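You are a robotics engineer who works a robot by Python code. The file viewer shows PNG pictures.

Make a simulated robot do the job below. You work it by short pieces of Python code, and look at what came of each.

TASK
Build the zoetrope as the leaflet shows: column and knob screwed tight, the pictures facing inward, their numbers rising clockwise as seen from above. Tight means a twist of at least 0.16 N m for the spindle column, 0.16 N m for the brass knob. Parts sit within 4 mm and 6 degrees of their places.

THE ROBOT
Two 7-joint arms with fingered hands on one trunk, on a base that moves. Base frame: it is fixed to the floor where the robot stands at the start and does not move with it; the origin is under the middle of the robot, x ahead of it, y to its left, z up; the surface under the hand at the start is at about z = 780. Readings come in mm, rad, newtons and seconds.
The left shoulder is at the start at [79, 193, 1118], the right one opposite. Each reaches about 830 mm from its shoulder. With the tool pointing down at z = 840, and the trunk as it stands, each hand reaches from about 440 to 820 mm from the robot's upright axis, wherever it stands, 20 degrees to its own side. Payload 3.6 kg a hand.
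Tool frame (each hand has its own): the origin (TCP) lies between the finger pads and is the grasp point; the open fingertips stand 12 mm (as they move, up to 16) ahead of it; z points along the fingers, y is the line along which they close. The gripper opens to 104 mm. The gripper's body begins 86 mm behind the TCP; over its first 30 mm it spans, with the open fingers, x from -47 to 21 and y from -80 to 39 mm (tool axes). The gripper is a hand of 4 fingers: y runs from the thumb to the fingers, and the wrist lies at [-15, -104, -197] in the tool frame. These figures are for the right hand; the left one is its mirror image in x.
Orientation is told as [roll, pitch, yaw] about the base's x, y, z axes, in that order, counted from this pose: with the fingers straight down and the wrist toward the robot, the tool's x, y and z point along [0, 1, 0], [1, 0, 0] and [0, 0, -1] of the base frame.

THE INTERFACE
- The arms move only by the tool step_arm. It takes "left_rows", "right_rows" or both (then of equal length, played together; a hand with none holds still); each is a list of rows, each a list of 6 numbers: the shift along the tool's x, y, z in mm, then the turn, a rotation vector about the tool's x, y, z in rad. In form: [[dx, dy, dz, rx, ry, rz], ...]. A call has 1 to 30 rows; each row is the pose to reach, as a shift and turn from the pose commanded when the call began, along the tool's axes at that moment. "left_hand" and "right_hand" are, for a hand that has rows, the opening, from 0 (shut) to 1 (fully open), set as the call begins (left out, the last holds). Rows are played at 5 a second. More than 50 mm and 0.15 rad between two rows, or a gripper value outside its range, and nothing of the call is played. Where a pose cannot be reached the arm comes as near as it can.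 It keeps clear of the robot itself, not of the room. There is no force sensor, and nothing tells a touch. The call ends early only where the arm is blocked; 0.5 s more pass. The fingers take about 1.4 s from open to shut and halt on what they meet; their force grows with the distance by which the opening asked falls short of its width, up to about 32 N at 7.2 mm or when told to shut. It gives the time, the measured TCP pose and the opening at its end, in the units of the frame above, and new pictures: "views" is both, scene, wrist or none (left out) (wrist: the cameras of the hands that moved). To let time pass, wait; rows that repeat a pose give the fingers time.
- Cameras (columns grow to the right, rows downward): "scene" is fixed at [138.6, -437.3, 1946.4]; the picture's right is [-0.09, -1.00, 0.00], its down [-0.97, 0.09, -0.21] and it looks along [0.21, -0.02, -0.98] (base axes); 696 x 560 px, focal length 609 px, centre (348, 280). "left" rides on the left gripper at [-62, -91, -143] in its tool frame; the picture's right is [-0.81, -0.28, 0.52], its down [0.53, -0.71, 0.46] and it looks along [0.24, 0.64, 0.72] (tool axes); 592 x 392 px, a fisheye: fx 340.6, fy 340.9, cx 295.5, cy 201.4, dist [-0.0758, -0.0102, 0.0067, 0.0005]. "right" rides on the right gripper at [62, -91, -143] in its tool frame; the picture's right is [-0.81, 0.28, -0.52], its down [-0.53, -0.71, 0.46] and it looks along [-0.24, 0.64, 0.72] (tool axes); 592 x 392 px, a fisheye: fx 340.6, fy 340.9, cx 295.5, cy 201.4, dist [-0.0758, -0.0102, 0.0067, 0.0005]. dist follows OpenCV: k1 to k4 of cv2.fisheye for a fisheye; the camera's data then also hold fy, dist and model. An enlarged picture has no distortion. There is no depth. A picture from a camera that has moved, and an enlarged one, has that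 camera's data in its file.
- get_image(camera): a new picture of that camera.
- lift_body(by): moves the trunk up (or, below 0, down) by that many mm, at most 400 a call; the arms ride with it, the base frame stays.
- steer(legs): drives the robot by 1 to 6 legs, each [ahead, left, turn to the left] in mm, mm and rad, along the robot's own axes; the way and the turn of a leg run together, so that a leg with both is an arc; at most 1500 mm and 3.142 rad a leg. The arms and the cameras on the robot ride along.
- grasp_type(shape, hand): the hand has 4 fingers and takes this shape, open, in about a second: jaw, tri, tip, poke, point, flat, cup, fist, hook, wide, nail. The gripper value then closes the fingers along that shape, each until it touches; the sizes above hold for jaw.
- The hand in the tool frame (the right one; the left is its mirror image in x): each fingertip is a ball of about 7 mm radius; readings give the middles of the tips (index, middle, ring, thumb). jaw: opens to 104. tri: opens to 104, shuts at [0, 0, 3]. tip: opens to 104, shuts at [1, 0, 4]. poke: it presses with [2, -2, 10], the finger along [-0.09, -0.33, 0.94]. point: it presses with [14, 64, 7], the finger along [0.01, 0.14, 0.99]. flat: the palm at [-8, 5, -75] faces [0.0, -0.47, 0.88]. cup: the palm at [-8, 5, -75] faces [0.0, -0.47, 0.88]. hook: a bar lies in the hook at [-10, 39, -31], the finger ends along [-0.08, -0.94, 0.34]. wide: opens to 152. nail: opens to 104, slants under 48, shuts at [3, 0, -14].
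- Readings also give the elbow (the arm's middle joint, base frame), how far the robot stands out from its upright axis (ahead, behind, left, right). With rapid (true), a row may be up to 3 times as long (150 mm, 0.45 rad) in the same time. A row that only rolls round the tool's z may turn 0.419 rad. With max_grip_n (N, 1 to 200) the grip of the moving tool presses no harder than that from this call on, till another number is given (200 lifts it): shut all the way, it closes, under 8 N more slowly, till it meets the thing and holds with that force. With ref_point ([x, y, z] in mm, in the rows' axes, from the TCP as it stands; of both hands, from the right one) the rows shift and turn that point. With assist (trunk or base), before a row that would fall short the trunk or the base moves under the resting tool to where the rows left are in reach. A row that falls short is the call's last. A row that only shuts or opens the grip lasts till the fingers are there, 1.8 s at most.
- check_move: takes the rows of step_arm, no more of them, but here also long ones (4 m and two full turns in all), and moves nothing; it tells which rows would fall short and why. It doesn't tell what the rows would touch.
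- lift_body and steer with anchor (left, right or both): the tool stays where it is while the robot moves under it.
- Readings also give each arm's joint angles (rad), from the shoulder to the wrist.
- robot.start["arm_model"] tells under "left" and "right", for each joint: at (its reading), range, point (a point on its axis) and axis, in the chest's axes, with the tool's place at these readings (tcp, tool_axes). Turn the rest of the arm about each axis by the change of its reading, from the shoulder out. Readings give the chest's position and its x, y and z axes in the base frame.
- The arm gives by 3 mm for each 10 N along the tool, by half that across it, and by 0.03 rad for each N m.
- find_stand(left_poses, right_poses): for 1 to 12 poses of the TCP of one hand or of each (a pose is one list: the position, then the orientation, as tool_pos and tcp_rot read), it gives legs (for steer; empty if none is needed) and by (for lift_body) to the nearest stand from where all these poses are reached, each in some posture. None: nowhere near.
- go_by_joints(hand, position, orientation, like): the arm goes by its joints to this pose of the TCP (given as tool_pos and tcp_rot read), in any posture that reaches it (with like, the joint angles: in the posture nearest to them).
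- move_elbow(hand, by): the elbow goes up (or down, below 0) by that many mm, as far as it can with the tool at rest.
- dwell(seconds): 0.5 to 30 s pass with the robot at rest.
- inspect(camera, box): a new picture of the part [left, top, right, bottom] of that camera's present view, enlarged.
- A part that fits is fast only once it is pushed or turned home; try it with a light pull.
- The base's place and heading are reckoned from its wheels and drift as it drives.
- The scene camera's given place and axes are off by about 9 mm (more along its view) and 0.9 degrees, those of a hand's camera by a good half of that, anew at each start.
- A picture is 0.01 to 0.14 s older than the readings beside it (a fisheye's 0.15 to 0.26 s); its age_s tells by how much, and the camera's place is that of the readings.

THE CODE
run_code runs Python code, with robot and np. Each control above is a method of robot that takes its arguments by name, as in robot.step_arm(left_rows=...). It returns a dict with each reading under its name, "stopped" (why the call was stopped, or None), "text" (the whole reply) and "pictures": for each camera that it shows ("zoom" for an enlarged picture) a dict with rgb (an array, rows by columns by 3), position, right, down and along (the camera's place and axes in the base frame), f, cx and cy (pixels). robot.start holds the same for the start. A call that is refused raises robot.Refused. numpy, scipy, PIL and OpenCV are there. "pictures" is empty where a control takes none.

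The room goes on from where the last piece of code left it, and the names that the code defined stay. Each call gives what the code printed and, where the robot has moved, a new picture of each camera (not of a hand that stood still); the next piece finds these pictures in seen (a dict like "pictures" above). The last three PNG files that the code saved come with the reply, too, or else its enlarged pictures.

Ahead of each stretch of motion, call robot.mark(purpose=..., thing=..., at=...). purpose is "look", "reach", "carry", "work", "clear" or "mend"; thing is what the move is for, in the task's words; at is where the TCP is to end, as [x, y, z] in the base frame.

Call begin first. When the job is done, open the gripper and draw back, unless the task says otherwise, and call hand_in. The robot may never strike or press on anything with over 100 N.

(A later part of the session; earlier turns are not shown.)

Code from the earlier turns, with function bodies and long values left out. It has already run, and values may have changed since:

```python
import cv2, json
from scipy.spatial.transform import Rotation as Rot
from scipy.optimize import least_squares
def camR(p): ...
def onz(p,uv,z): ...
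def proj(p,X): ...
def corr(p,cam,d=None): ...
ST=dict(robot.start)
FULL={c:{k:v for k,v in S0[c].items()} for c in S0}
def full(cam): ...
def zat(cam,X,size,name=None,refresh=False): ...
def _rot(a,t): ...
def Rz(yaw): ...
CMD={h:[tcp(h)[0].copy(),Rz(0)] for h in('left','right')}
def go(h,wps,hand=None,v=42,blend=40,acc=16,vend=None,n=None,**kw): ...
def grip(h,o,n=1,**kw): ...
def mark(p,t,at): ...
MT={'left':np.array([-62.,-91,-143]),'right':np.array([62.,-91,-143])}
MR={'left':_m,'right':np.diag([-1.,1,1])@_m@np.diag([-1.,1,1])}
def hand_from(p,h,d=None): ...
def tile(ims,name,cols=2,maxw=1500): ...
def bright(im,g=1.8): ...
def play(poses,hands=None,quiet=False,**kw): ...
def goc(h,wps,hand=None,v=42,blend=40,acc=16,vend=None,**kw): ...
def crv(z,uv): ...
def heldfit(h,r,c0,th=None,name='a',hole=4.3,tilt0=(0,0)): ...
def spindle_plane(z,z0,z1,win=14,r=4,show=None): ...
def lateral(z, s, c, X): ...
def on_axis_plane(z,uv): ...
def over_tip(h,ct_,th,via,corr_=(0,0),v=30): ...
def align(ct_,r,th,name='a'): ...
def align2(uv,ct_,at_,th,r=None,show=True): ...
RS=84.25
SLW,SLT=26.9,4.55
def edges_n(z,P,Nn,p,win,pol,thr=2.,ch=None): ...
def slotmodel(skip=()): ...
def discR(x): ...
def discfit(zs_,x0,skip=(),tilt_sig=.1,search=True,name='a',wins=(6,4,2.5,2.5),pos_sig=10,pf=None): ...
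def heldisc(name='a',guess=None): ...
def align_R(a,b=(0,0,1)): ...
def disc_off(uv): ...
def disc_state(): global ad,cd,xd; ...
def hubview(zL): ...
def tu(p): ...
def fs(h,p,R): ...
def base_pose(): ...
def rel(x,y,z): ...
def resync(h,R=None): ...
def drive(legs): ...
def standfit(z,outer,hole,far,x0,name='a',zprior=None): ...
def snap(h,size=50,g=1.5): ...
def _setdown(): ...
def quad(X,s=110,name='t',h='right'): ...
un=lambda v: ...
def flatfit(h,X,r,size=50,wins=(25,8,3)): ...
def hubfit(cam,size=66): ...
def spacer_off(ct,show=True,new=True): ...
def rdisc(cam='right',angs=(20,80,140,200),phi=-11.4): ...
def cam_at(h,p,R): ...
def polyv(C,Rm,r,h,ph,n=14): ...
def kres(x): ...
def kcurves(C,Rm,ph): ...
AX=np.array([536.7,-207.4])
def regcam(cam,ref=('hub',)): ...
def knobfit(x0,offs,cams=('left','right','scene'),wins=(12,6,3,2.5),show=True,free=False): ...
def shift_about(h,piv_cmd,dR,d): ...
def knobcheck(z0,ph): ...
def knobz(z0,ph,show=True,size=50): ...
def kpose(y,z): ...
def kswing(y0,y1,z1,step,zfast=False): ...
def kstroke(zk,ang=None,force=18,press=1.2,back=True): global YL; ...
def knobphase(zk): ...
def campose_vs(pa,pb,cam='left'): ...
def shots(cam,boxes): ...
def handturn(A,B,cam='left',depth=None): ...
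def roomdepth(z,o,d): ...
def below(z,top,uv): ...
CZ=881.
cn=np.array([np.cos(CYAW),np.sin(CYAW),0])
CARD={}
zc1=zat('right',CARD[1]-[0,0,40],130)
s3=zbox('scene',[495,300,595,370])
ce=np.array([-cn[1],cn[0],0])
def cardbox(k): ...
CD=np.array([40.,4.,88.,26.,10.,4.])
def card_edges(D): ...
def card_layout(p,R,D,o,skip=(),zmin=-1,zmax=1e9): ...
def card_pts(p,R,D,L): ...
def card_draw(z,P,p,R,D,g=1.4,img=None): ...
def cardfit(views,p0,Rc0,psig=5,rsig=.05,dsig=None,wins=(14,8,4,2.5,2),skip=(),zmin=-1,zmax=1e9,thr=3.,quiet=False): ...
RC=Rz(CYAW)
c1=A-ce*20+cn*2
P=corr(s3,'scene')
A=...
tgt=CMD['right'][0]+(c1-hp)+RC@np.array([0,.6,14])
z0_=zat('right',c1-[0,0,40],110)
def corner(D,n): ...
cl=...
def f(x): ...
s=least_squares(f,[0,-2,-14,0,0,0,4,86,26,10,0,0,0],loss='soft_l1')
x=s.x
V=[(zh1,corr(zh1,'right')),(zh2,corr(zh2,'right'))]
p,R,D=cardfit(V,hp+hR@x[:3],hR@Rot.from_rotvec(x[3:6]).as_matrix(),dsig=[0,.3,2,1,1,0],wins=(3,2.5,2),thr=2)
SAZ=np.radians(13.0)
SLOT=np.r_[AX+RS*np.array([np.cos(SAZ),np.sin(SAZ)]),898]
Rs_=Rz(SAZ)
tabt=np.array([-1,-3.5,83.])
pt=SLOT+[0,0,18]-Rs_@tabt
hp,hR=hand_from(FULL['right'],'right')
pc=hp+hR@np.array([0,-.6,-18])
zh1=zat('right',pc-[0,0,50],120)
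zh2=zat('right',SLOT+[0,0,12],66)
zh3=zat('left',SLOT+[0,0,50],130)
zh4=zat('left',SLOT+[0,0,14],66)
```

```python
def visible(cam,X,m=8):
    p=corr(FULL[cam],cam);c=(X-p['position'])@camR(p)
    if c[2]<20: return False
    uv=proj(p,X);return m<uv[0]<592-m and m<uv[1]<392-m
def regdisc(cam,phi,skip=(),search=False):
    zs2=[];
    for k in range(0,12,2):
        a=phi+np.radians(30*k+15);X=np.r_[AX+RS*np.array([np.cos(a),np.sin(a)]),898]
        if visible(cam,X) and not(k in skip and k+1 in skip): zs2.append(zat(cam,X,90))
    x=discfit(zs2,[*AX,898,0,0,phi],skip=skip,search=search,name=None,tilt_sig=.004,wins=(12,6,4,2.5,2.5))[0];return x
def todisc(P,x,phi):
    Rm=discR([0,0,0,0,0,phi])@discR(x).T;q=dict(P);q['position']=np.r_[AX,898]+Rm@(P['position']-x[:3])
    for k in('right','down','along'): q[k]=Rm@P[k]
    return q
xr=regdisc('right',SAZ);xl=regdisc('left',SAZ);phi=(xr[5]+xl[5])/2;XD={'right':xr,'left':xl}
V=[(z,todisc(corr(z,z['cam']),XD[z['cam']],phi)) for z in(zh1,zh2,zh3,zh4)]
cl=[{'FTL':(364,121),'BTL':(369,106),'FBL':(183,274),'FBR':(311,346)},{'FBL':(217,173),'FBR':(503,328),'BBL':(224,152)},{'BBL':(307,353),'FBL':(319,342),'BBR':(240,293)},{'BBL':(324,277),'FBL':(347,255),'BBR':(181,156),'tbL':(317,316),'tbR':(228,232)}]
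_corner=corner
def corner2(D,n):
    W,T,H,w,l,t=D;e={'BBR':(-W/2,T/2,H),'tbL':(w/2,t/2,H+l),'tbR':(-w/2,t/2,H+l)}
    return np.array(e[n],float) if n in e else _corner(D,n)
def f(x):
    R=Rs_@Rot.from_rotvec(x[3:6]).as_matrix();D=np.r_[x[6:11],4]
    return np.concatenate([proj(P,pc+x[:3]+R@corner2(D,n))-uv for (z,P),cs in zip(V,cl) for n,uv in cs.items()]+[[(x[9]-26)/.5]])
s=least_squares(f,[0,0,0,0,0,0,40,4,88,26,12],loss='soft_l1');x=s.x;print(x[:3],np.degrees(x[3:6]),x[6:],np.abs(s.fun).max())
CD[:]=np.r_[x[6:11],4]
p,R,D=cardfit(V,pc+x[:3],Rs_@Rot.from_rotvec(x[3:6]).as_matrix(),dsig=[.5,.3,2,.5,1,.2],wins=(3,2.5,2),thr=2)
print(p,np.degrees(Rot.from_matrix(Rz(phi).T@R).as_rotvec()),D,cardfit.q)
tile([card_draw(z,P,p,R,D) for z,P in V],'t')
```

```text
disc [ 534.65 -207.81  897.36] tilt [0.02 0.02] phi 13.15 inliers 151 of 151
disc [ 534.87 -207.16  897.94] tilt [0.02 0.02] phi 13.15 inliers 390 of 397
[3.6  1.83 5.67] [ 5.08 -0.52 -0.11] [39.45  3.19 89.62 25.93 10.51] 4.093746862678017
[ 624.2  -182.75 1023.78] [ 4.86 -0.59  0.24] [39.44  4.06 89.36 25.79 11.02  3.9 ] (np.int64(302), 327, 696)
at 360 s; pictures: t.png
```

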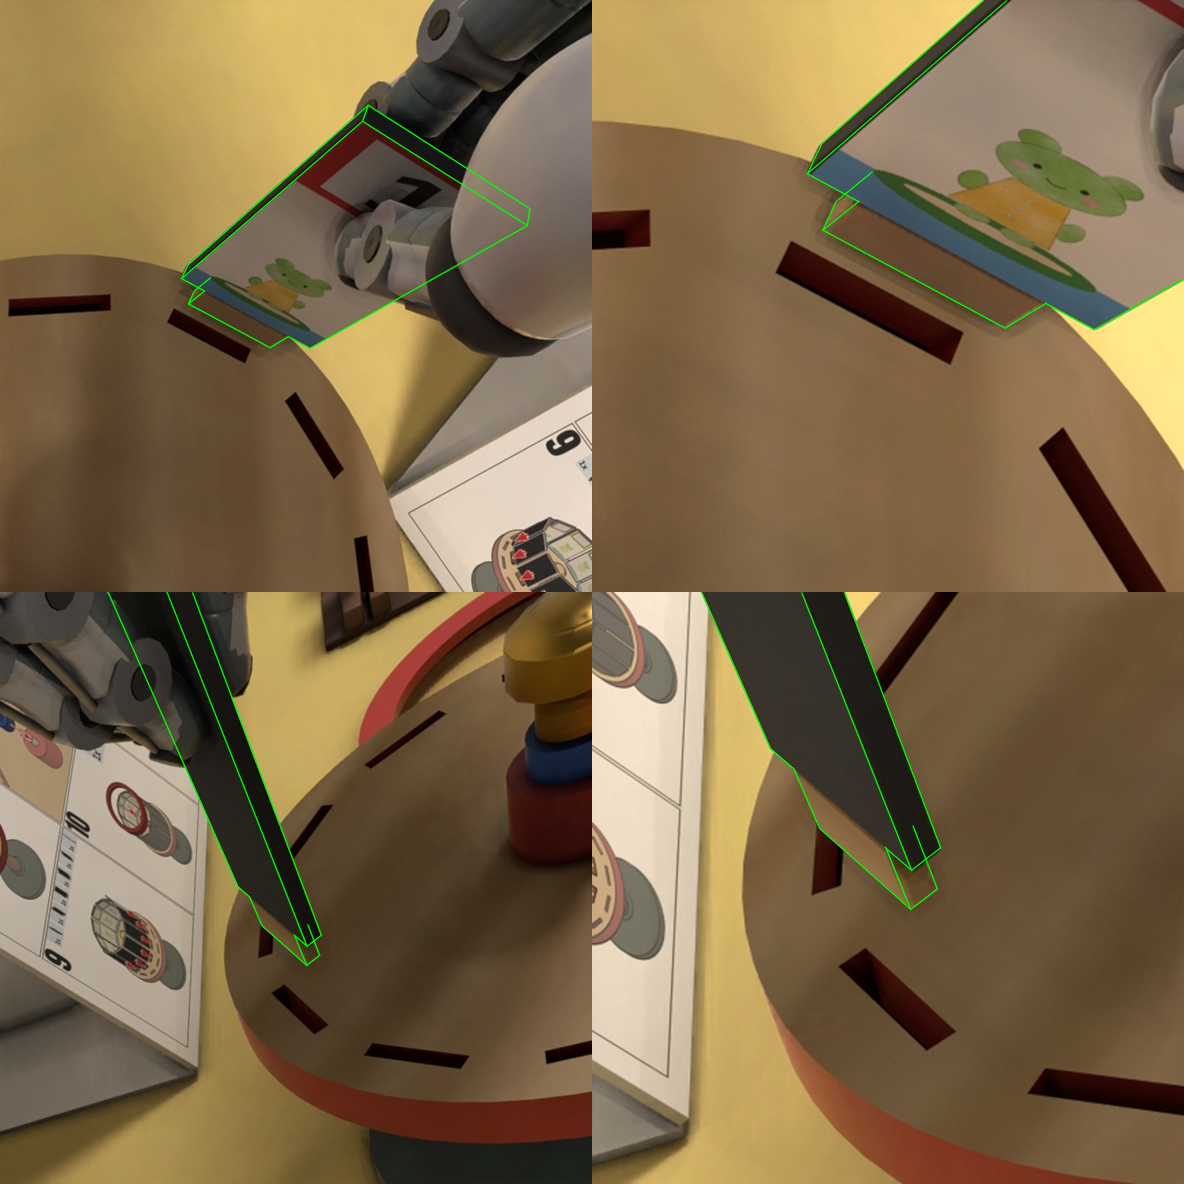

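```python
CD[:]=[39.45,4.0,89.4,25.85,11.0,3.95];CL=CD[2]+CD[4]
def handP(P,h='right'):
    R=camR(P)@MR[h].T;return P['position']-R@MT[h],R
def slotpos(az): return np.r_[AX+RS*np.array([np.cos(az),np.sin(az)]),898]
def card_err(p,R,az):
    Rn=Rz(az);tab=p+R@[0,0,CL];e=Rn.T@(tab-slotpos(az));rv=np.degrees(Rot.from_matrix(Rn.T@R).as_rotvec())
    print('tab miss: along %.2f  outward %.2f  height %.2f | lean %.2f side %.2f turn %.2f'%(e[0],e[1],-e[2],*rv),'az %.2f'%np.degrees(az),cardfit.q);return tab,e,rv
def card_target(p,R,az,hand,height,rot=True,dxy=(0,0)):
    Rn=Rz(az);tab=p+R@[0,0,CL];dR=Rn@R.T if rot is True else np.eye(3) if rot is False else Rot.from_rotvec(Rot.from_matrix(Rn@R.T).as_rotvec()*rot).as_matrix()
    pc_,Rc_=CMD['right'];new=slotpos(az)+[0,0,height]+Rn@np.r_[dxy,0]+dR@(hand[0]-tab)
    return pc_+(new-hand[0]),dR@Rc_
hand=handP(todisc(corr(FULL['right'],'right'),xr,phi));INH=(hand[1].T@(p-hand[0]),hand[1].T@R);print(INH[0],hand[0]-CMD['right'][0])
card_err(p,R,phi)
T=card_target(p,R,phi,hand,3.5);mark('carry','card 1',T[0])
go('right',[T],v=10,acc=6,vend=3)
def card_measure(az,INH,skip=(),show=True,wins=(8,5,3,2.5,2)):
    for c_ in('right','left'): full(c_)
    xr=regdisc('right',az,skip);xl=regdisc('left',az,skip);phi=(xr[5]+xl[5])/2;XD={'right':xr,'left':xl}
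    hand=handP(todisc(corr(FULL['right'],'right'),xr,phi));p=hand[0]+hand[1]@INH[0];R=hand[1]@INH[1];S=slotpos(phi)
    Z=[zat('right',p+R@[0,0,48],110),zat('right',S+[0,0,6],56),zat('left',S+[0,0,45],110),zat('left',S+[0,0,8],56)]
    V=[(z,todisc(corr(z,z['cam']),XD[z['cam']],phi)) for z in Z]
    hgt=(p+R@[0,0,CL])[2]-898
    p,R,D=cardfit(V,p,R,psig=2,rsig=.03,wins=wins,thr=2,zmax=CL+min(0,hgt-1))
    if show:
        ims=[]
        for z,P in V:
            im=card_draw(z,P,p,R,D,g=1.3);Q=S+np.array([(i*SLW/2,j*SLT/2,0) for i,j in((1,1),(1,-1),(-1,-1),(-1,1))])@Rz(phi).T
            cv2.polylines(im,[np.int32(np.round(proj(P,Q)*16))],True,(255,0,255),1,cv2.LINE_AA,4);ims.append(im)
        tile(ims if show is True else [ims[1],ims[3]],'t')
    card_err(p,R,phi);I2=(hand[1].T@(p-hand[0]),hand[1].T@R);print('in hand',I2[0],np.degrees(Rot.from_matrix(I2[1]).as_rotvec()),'hand-cmd',hand[0]-CMD['right'][0])
    return p,R,phi,hand,I2
p,R,phi,hand,INH=card_measure(phi,INH,skip=(0,))
```

```text
[  0.82  -0.6  -21.26] [2.95 3.06 3.52]
tab miss: along 3.08  outward -1.95  height 25.74 | lean 4.86 side -0.59 turn 0.24 az 13.15 (np.int64(302), 327, 696)
right t 360.9 pos [ 620.3 -190.5  977.4] rpy [ 0.6 -4.5 13.3] meas-cmd [2.08 1.04 0.17] mrad [-1.   6.8  1.4] w 0.0
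disc [ 534.71 -206.87  897.12] tilt [ 0.27 -0.09] phi 13.35 inliers 120 of 120
disc [ 535.89 -206.32  897.75] tilt [ 0.06 -0.03] phi 13.18 inliers 336 of 340
tab miss: along -1.00  outward -1.74  height 4.43 | lean 0.96 side 0.11 turn 0.68 az 13.27 (np.int64(325), 381, 700)
in hand [  0.93  -0.08 -21.53] [5.17 0.07 1.22] hand-cmd [2.53 1.78 4.11]
at 361 s; pictures: scene, right, t.png
```

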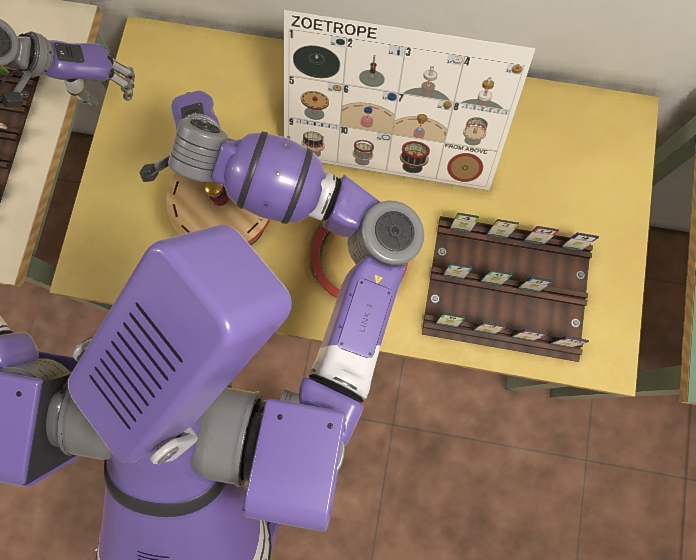

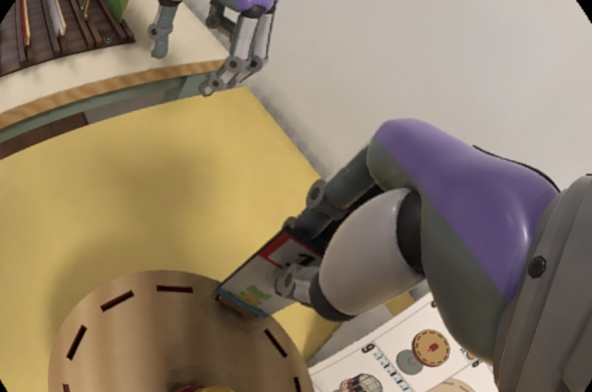

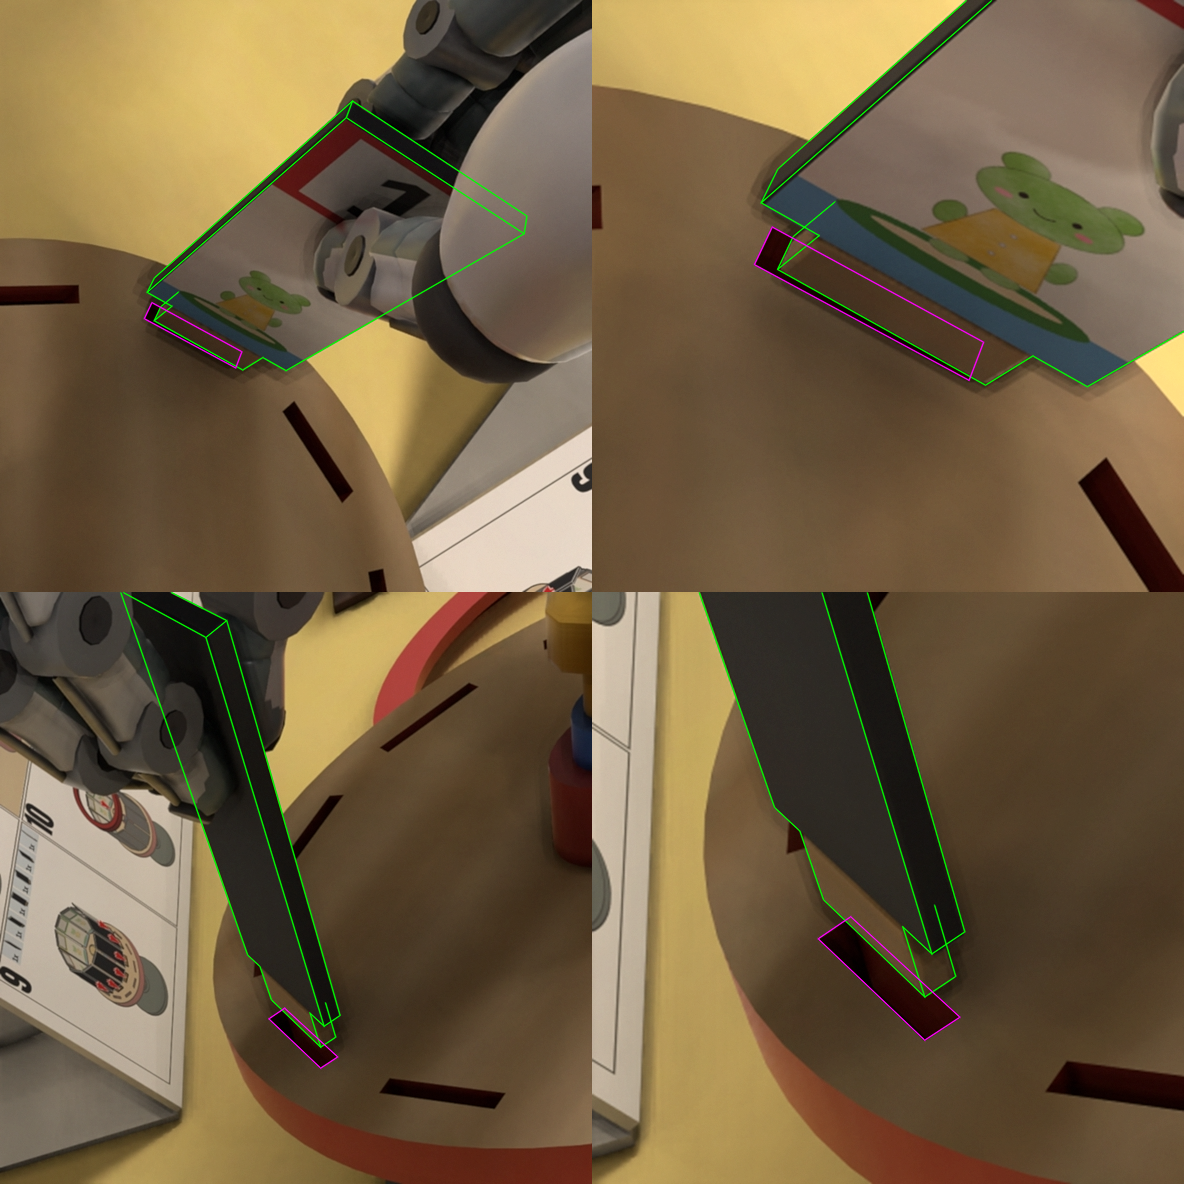

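```python
def card_fix(p,R,az,hand,height,yaw=True,dxy=(0,0)):
    Rn=Rz(az);tab=p+R@[0,0,CL];rv=Rot.from_matrix(Rn@R.T).as_rotvec();dR=_rot((0,0,1),rv[2] if yaw else 0)
    pc_,Rc_=CMD['right'];new=slotpos(az)+[0,0,height]+Rn@np.r_[dxy,0]+dR@(hand[0]-tab)
    return pc_+(new-hand[0]),dR@Rc_
T=card_fix(p,R,phi,hand,1.3);mark('carry','card 1',T[0])
p_,R_=CMD['right'];d=T[0]-p_
play({'right':[(p_+d*[.7,.7,.4],T[1]),(p_+d*[1,1,.85],T[1]),T]})
p,R,phi,hand,INH=card_measure(phi,INH,skip=(0,),show=2)
```

```text
right t 361.9 pos [ 620.  -189.1  973.5] rpy [ 0.6 -4.5 13.8] meas-cmd [ 0.31  1.03 -0.61] mrad [-1.8  5.6 -1.6] w 0.0
disc [ 535.59 -207.46  897.97] tilt [ 0.06 -0.05] phi 13.05 inliers 121 of 121
disc [ 535.89 -206.28  897.52] tilt [ 0.05 -0.01] phi 13.22 inliers 328 of 333
tab miss: along 0.83  outward -0.65  height -0.98 | lean 0.43 side 0.40 turn -0.00 az 13.13 (np.int64(270), 292, 600)
in hand [  0.94  -0.41 -21.33] [4.69 0.09 1.21] hand-cmd [1.28 1.69 2.06]
at 362 s; pictures: scene, right, t.png
```

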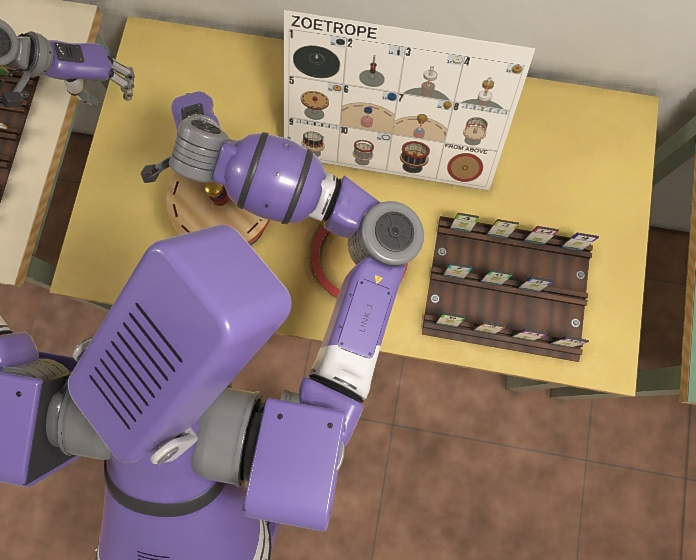

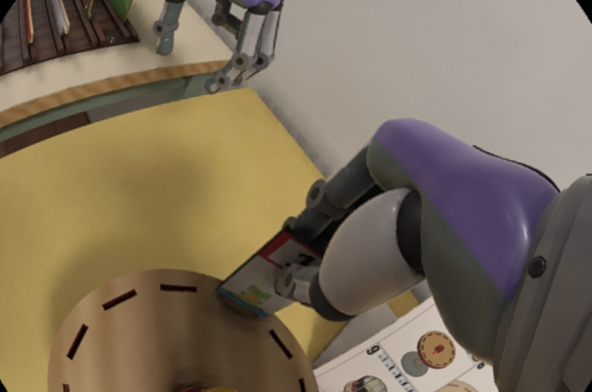

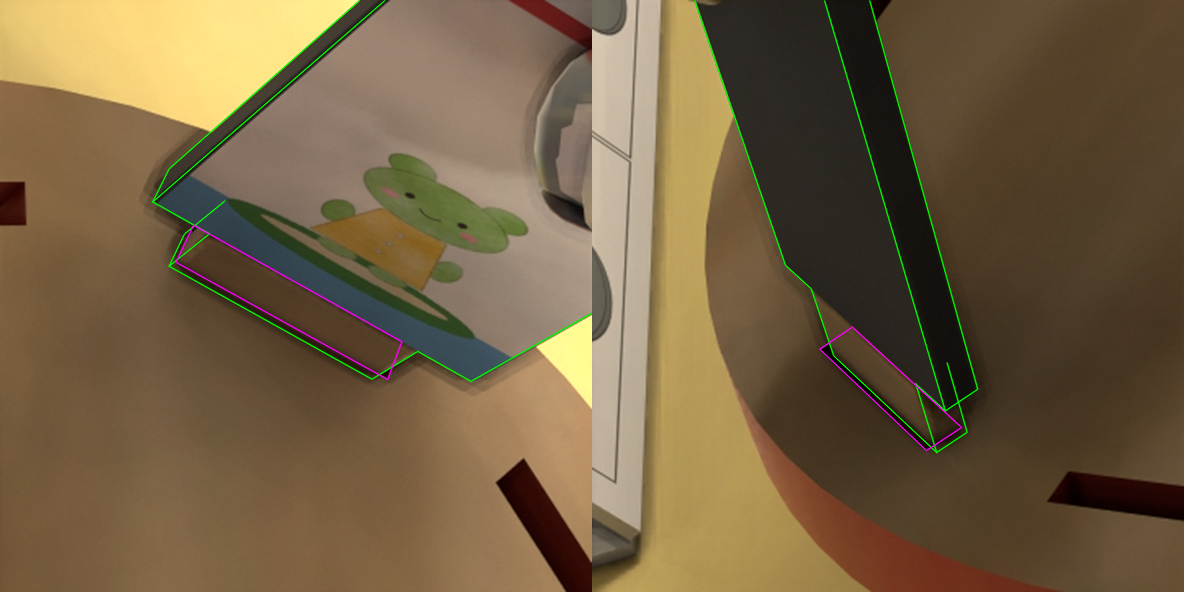

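```python
T=card_fix(p,R,phi,hand,.7,yaw=False);mark('carry','card 1',T[0])
p_,R_=CMD['right'];d=T[0]-p_;print(d)
play({'right':[(p_+d*[.3,.3,1],T[1]),T,T]})
p,R,phi,hand,INH=card_measure(phi,INH,skip=(0,),show=2)
a=zat('right',slotpos(phi),40);b=zat('left',slotpos(phi),40);tile([bright(a['rgb'],2),bright(b['rgb'],2)],'a')
```

```text
[ 0.82 -0.66  1.68]
right t 362.6 pos [ 621.3 -189.2  974.7] rpy [ 0.6 -4.5 13.7] meas-cmd [ 0.79  1.59 -1.08] mrad [-2.1  6.6 -3.6] w 0.0
disc [ 534.21 -207.48  899.22] tilt [0.02 0.02] phi 13.12 inliers 116 of 116
disc [ 535.91 -206.27  897.46] tilt [ 0.05 -0.  ] phi 13.08 inliers 326 of 330
tab miss: along -0.32  outward -0.16  height 0.83 | lean 0.90 side 0.36 turn -0.03 az 13.10 (np.int64(266), 302, 612)
in hand [  0.95  -0.3  -21.43] [5.1  0.09 1.25] hand-cmd [1.86 1.51 2.08]
at 363 s; pictures: scene, t.png, a.png
```

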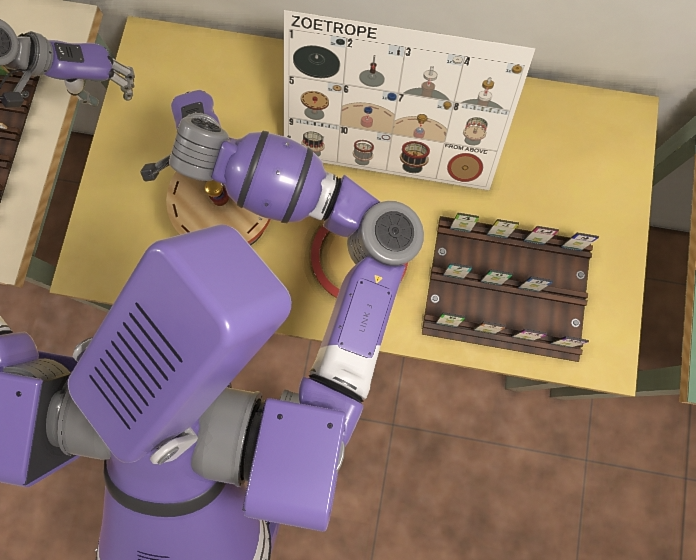

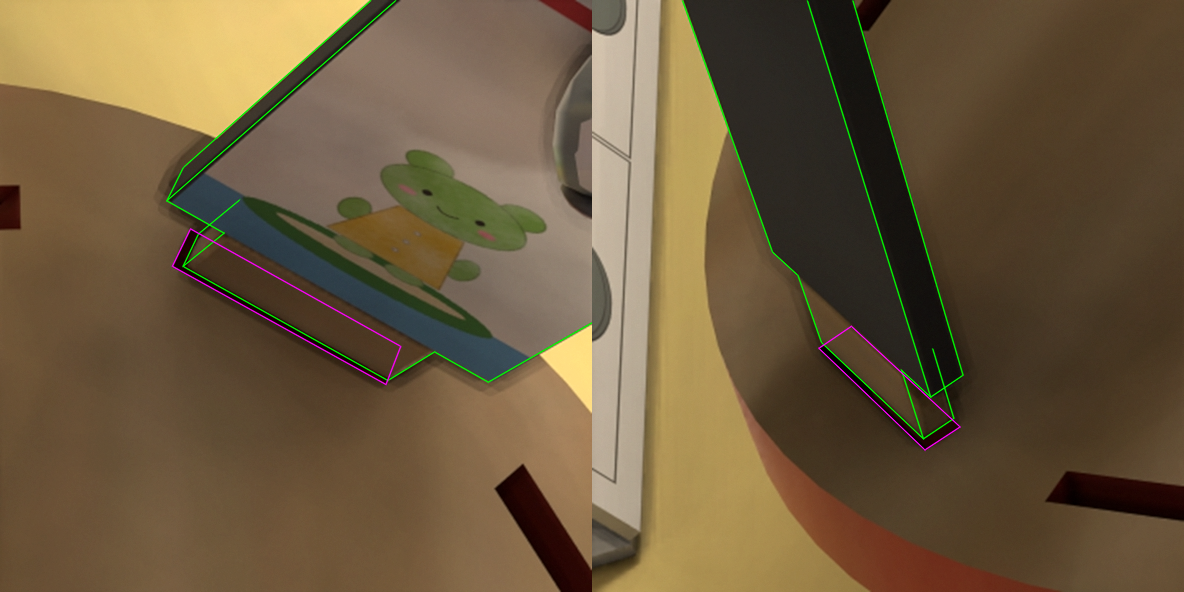

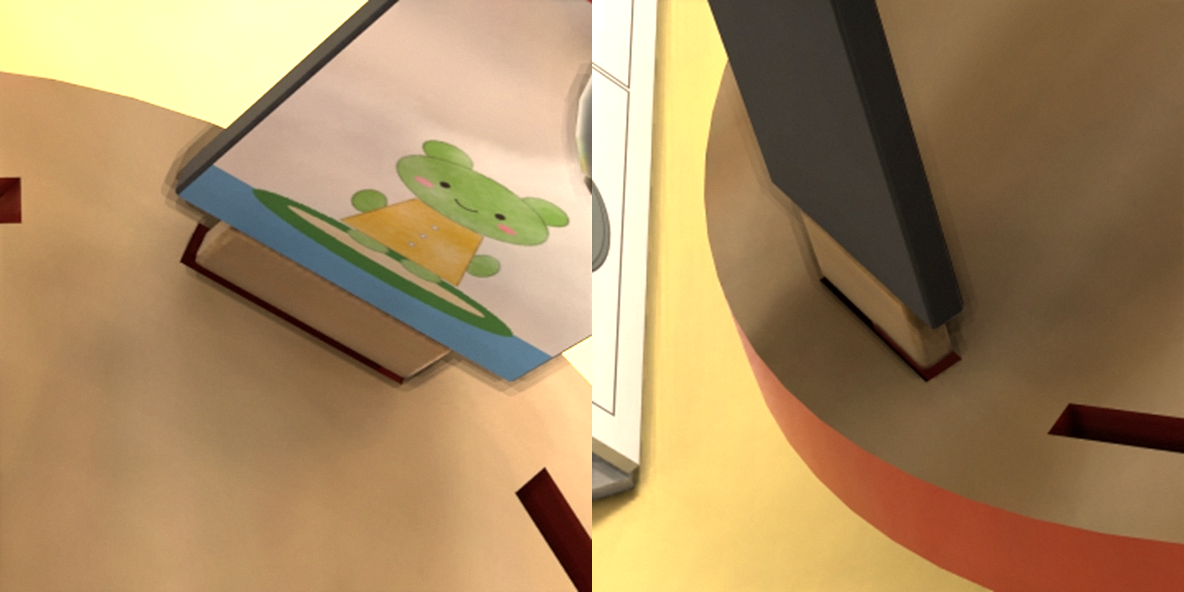

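```python
p_,R_=CMD['right'];Rn=Rz(phi);d0=Rn@np.array([.25,.12,0])
mark('carry','card 1',p_+[0,0,-6])
play({'right':[(p_+d0+[0,0,-.6],R_),(p_+d0+[0,0,-2],R_),(p_+d0+[0,0,-4]-Rn[:,1]*.2,R_),(p_+d0+[0,0,-6]-Rn[:,1]*.6,R_)]})
p,R,phi,hand,INH2=card_measure(phi,INH,skip=(0,),show=2)
```

```text
right t 363.6 pos [ 621.9 -191.2  970.5] rpy [ 0.6 -4.6 13.8] meas-cmd [ 1.91 -0.55  0.72] mrad [-1.3  3.7 -2.6] w 0.0
disc [ 537.16 -207.12  897.76] tilt [-0.01 -0.02] phi 12.95 inliers 123 of 123
disc [ 535.87 -206.32  897.63] tilt [0.07 0.  ] phi 13.03 inliers 327 of 333
tab miss: along -0.18  outward 0.00  height -3.30 | lean 0.82 side 0.68 turn -0.11 az 12.99 (np.int64(261), 293, 576)
in hand [  0.8   -0.25 -21.41] [5.08 0.37 1.31] hand-cmd [2.48 0.96 3.97]
at 364 s; pictures: scene, right, t.png
```

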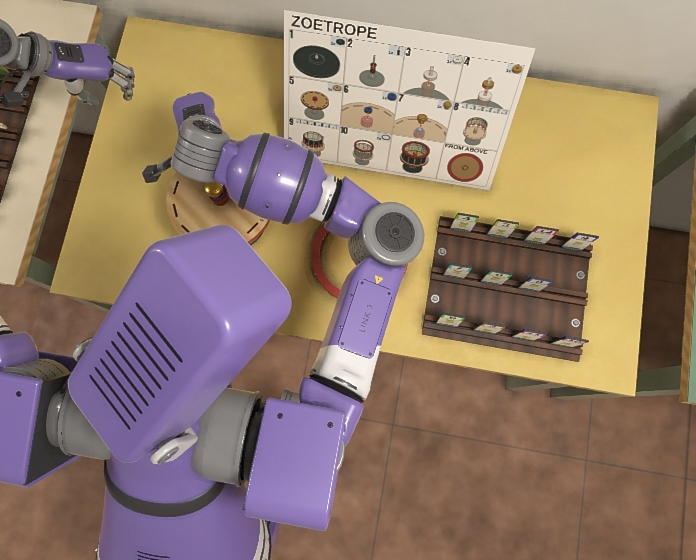

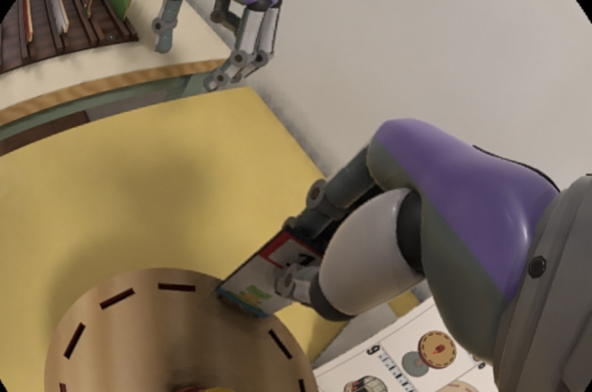

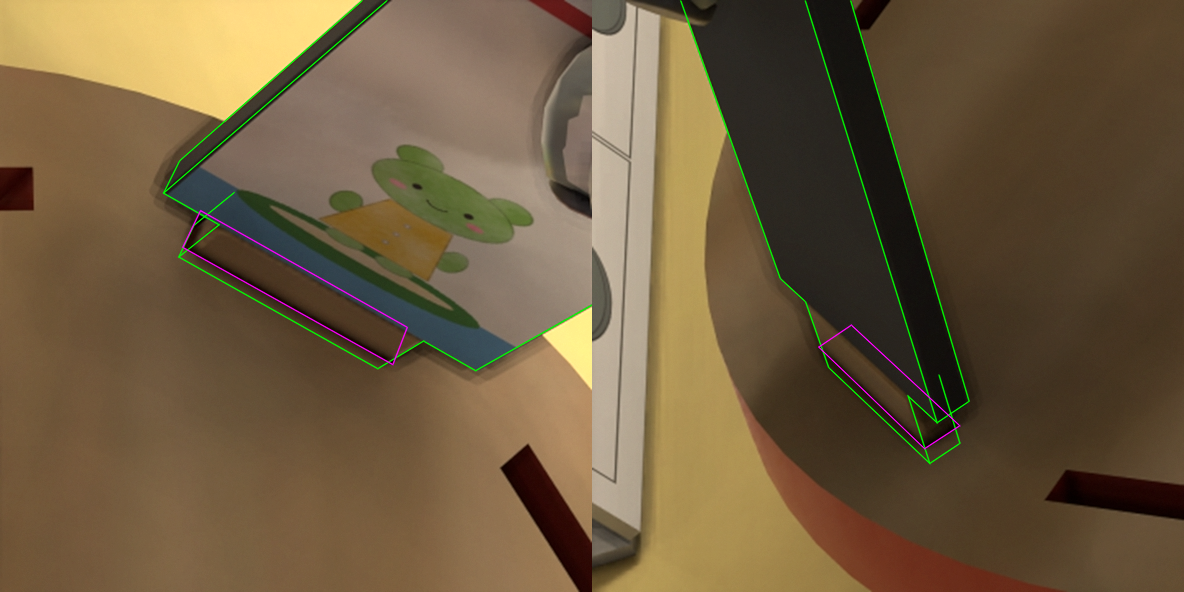

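```python
p_,R_=CMD['right'];d0=Rn@np.array([.6,-.6,0])
mark('work','card 1',p_+[0,0,-7])
play({'right':[(p_+d0*s+[0,0,-7*s],R_) for s in(.2,.5,.8,1)]+[(p_+d0+[0,0,-7],R_)]})
p,R,phi,hand,INH2=card_measure(phi,INH2,skip=(0,),show=2);print(ST['right_fingertips'])
```

```text
right t 364.7 pos [ 620.2 -192.   962.6] rpy [ 0.5 -4.6 13.8] meas-cmd [ 0.93 -1.8  -0.18] mrad [-2.3  3.4 -2.7] w 0.0
disc [ 536.44 -208.01  899.29] tilt [-0.08  0.45] phi 12.6 inliers 119 of 119
disc [ 535.85 -206.24  897.62] tilt [-0.17  0.58] phi 12.68 inliers 328 of 334
tab miss: along 0.19  outward -0.01  height -10.49 | lean -0.27 side 0.02 turn 1.34 az 12.64 (np.int64(206), 232, 464)
in hand [  1.8   -0.4  -21.55] [ 4.48 -0.34  3.06] hand-cmd [1.67 0.16 3.67]
[[9.6, 4.8, 4.4], [-6.5, 4.0, 3.6], [-24.6, -3.8, -65.1], [1.8, -8.3, 2.3]]
at 365 s; pictures: scene, right, t.png
```

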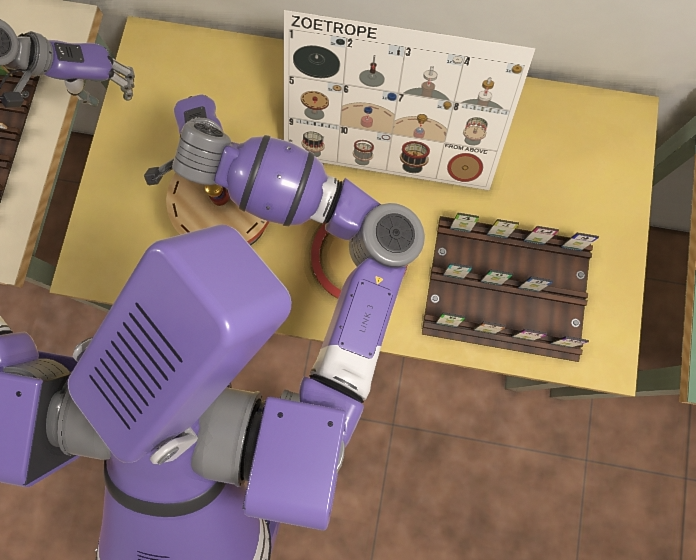

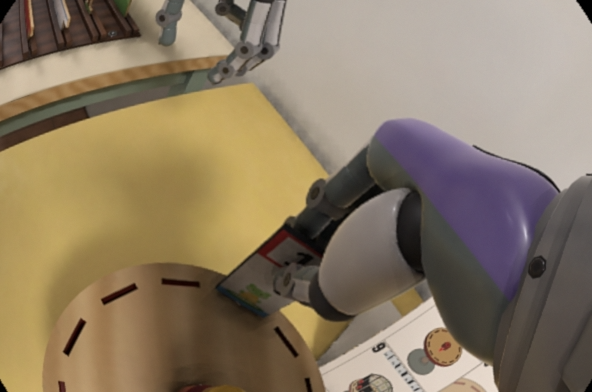

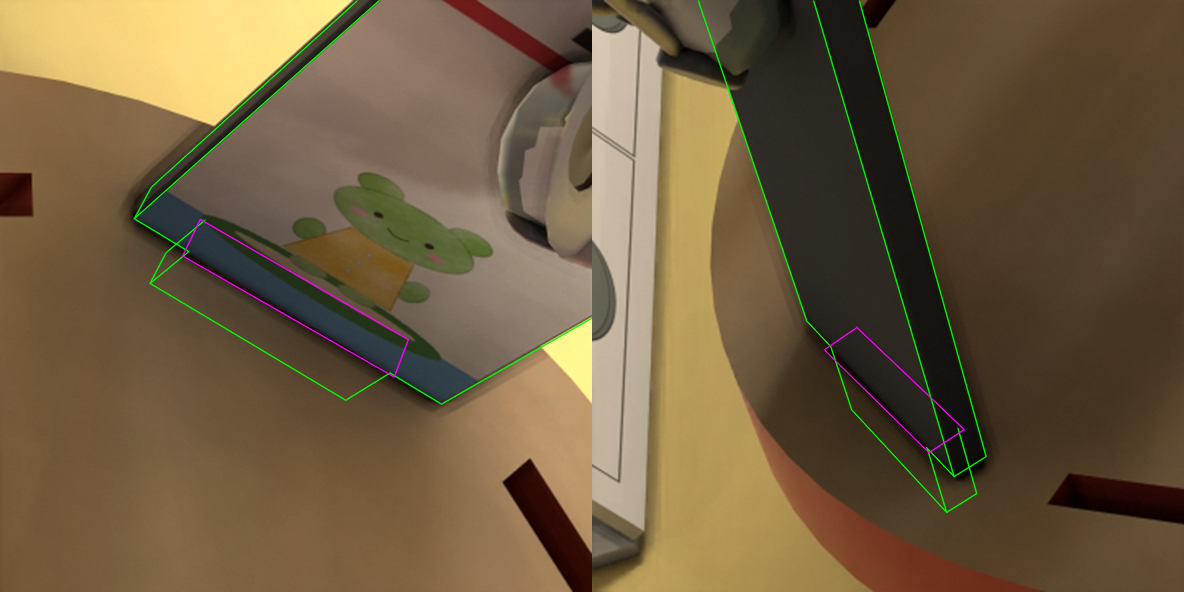

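```python
p_,R_=CMD['right']
mark('work','card 1',p_+[0,0,-2.2])
play({'right':[(p_+[0,0,-1.4],R_),(p_+[0,0,-2.2],R_)]})
p,R,phi,hand,INH2=card_measure(phi,INH2,skip=(0,),show=2,wins=(5,3,2.5,2));print(ST['right_fingertips'])
a=zat('right',slotpos(phi),50);b=zat('left',slotpos(phi),50);tile([bright(a['rgb'],2),bright(b['rgb'],2)],'a')
```

```text
right t 365.5 pos [ 619.9 -191.9  962.1] rpy [ 0.6 -4.8 13.8] meas-cmd [ 0.63 -1.7   1.52] mrad [ 0.1  1.9 -1.5] w 0.0
disc [ 536.38 -206.83  899.85] tilt [-0.24  1.21] phi 12.48 inliers 122 of 122
disc [ 536.13 -206.04  897.57] tilt [-0.28  1.36] phi 12.44 inliers 323 of 331
tab miss: along 0.23  outward 0.14  height -10.49 | lean -1.74 side -0.02 turn 0.97 az 12.46 (np.int64(202), 233, 464)
in hand [  1.83  -0.55 -21.85] [ 4.02 -0.38  2.95] hand-cmd [-0.11 -0.38  5.59]
[[9.6, 4.8, 4.4], [-7.9, 4.6, 4.4], [-24.6, -3.8, -65.1], [1.8, -8.3, 2.3]]
at 366 s; pictures: scene, t.png, a.png
```

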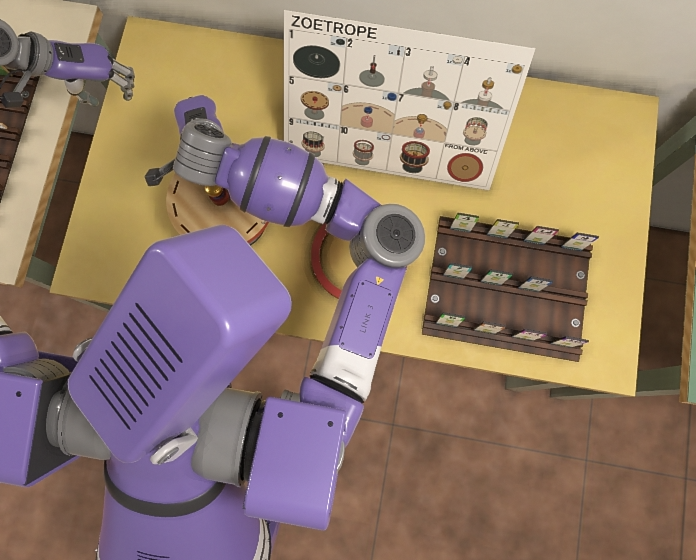

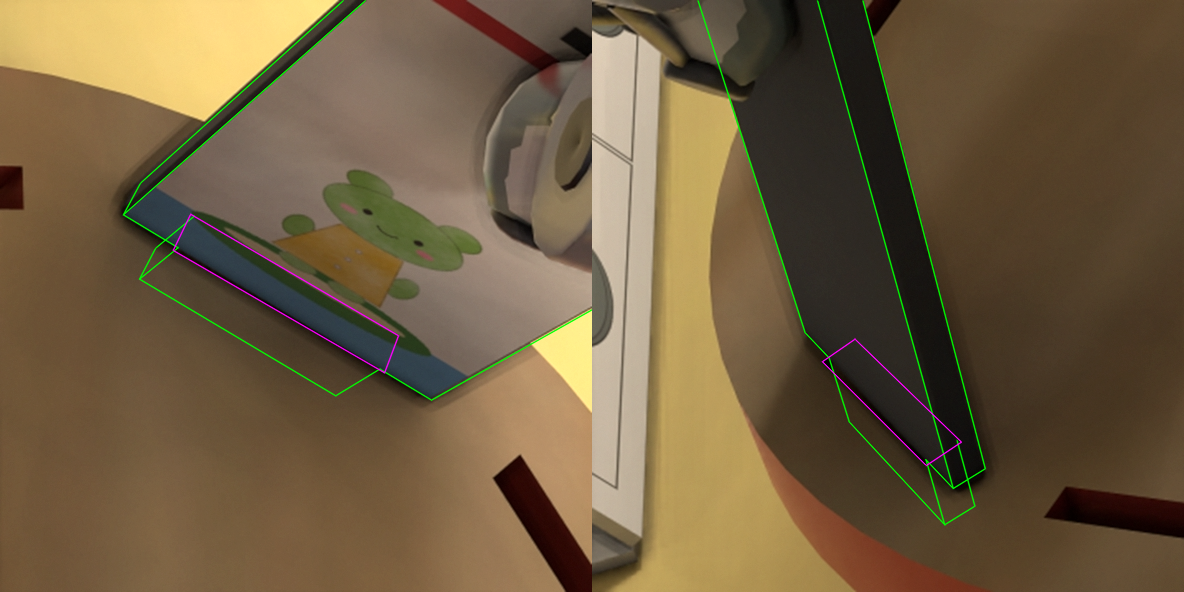

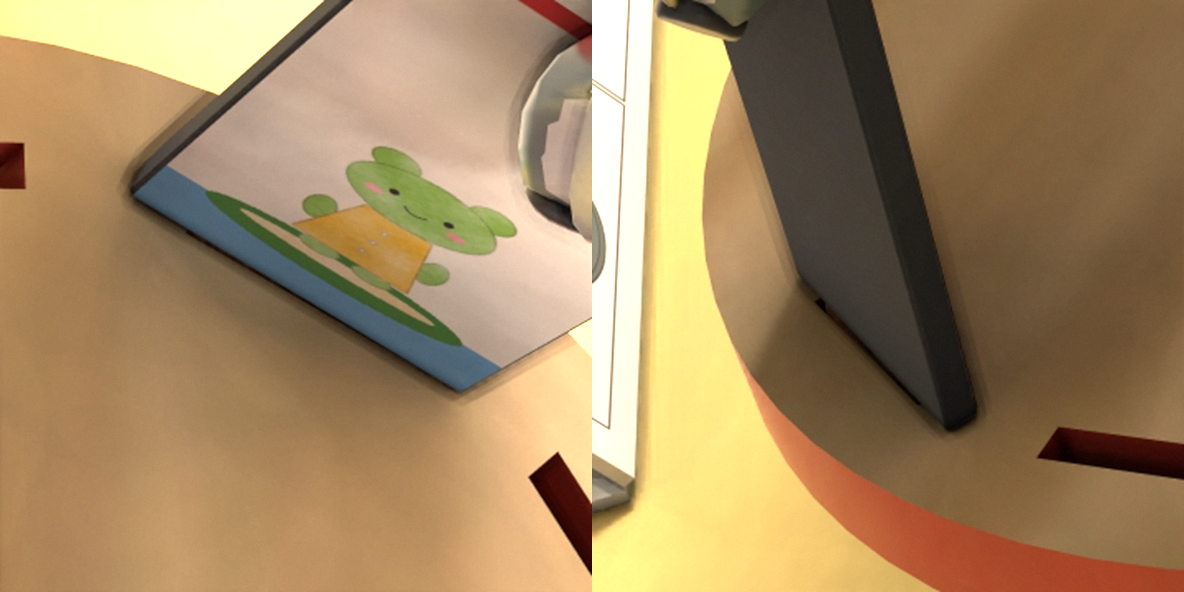

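```python
p_,R_=CMD['right']
mark('work','card 1',p_+[0,0,5.5])
play({'right':[(p_+[0,0,3],R_),(p_+[0,0,5.5],R_),(p_+[0,0,5.5],R_)]})
p,R,phi,hand,INH2=card_measure(phi,INH2,skip=(0,),show=2,wins=(8,5,3,2.5,2));print(ST['right_fingertips'])
```

```text
right t 366.2 pos [ 619.3 -188.3  963.9] rpy [ 0.6 -4.7 13.8] meas-cmd [ 0.03  1.9  -2.18] mrad [-1.1  2.7 -1.6] w 0.0
disc [ 535.5  -207.    901.44] tilt [-0.45  0.77] phi 12.88 inliers 118 of 118
disc [ 535.9  -206.01  897.88] tilt [-0.38  0.87] phi 12.85 inliers 328 of 334
tab miss: along 0.50  outward 0.06  height -10.52 | lean -0.68 side 0.01 turn 1.26 az 12.87 (np.int64(204), 237, 464)
in hand [  2.17  -0.32 -21.55] [ 4.61 -0.55  2.84] hand-cmd [1.1  0.42 0.34]
[[10.1, 5.9, 4.3], [-7.9, 4.6, 4.4], [-24.6, -3.8, -65.1], [0.5, -8.0, 1.6]]
at 366 s; pictures: scene, right, t.png
```

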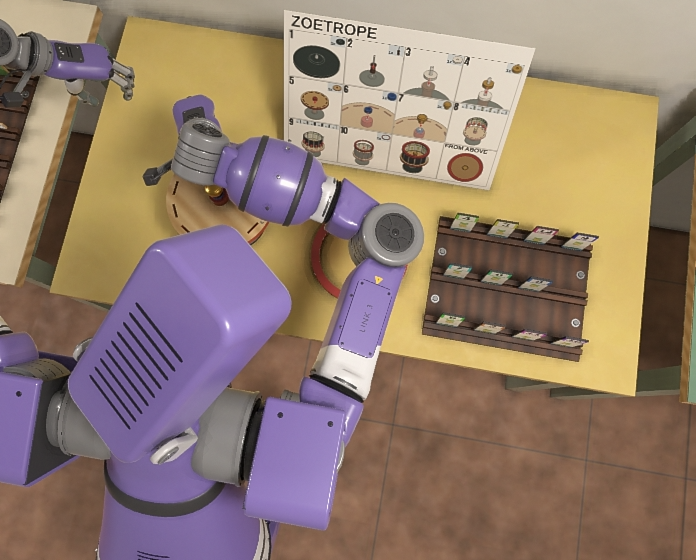

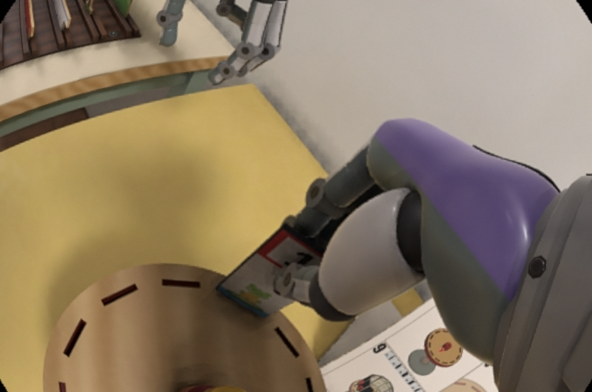

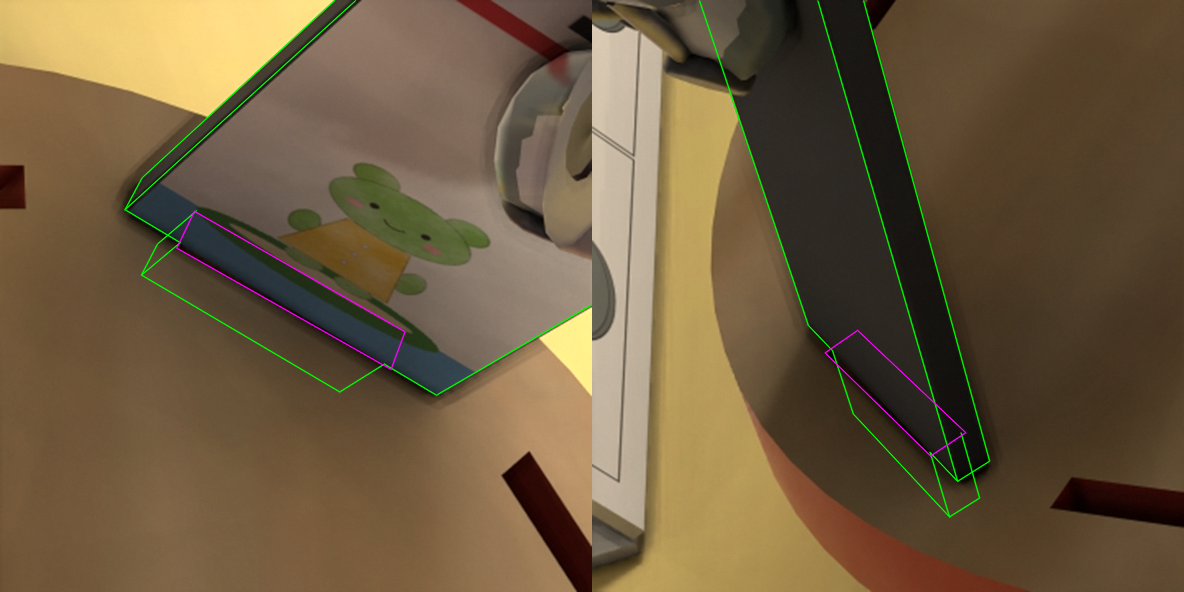

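```python
AXR=AX-np.array([1.7,1.0])   # the axis in the right arm's commands
def arc(ang,dz=0,fr=(.15,.45,.8,1)):
    p,R=CMD['right'];a=np.r_[AXR,0];out=[]
    for i,s in enumerate(fr):
        Z=_rot((0,0,1),ang*s);out.append((Z@(p-a)+a+[0,0,dz*min(1,(i+1)/2)],Z@R))
    return out
ps=arc(np.radians(8),-1.5);mark('work','slotted disc',ps[-1][0])
play({'right':ps})
p,R,phi,hand,INH2=card_measure(phi+np.radians(8),INH2,skip=(0,),show=2,wins=(8,5,3,2.5,2));print(ST['right_fingertips'])
```

```text
right t 367.6 pos [ 615.8 -178.2  963.5] rpy [ 0.7 -5.  21.7] meas-cmd [-0.12  0.45 -1.08] mrad [ 2.2 -1.4 -4.1] w 0.0
disc [ 535.64 -207.43  898.17] tilt [-0.06 -0.  ] phi 20.39 inliers 120 of 120
disc [ 535.64 -205.86  897.6 ] tilt [-0.07  0.03] phi 20.47 inliers 300 of 303
tab miss: along 0.17  outward -0.09  height -10.42 | lean 0.02 side -0.30 turn 1.45 az 20.43 (np.int64(168), 201, 464)
in hand [  2.13  -0.27 -21.52] [ 4.76 -0.89  3.17] hand-cmd [2.09 0.26 1.96]
[[10.1, 5.9, 4.3], [-7.9, 4.6, 4.4], [-24.6, -3.8, -65.1], [0.5, -8.0, 1.6]]
at 368 s; pictures: scene, right, t.png
```

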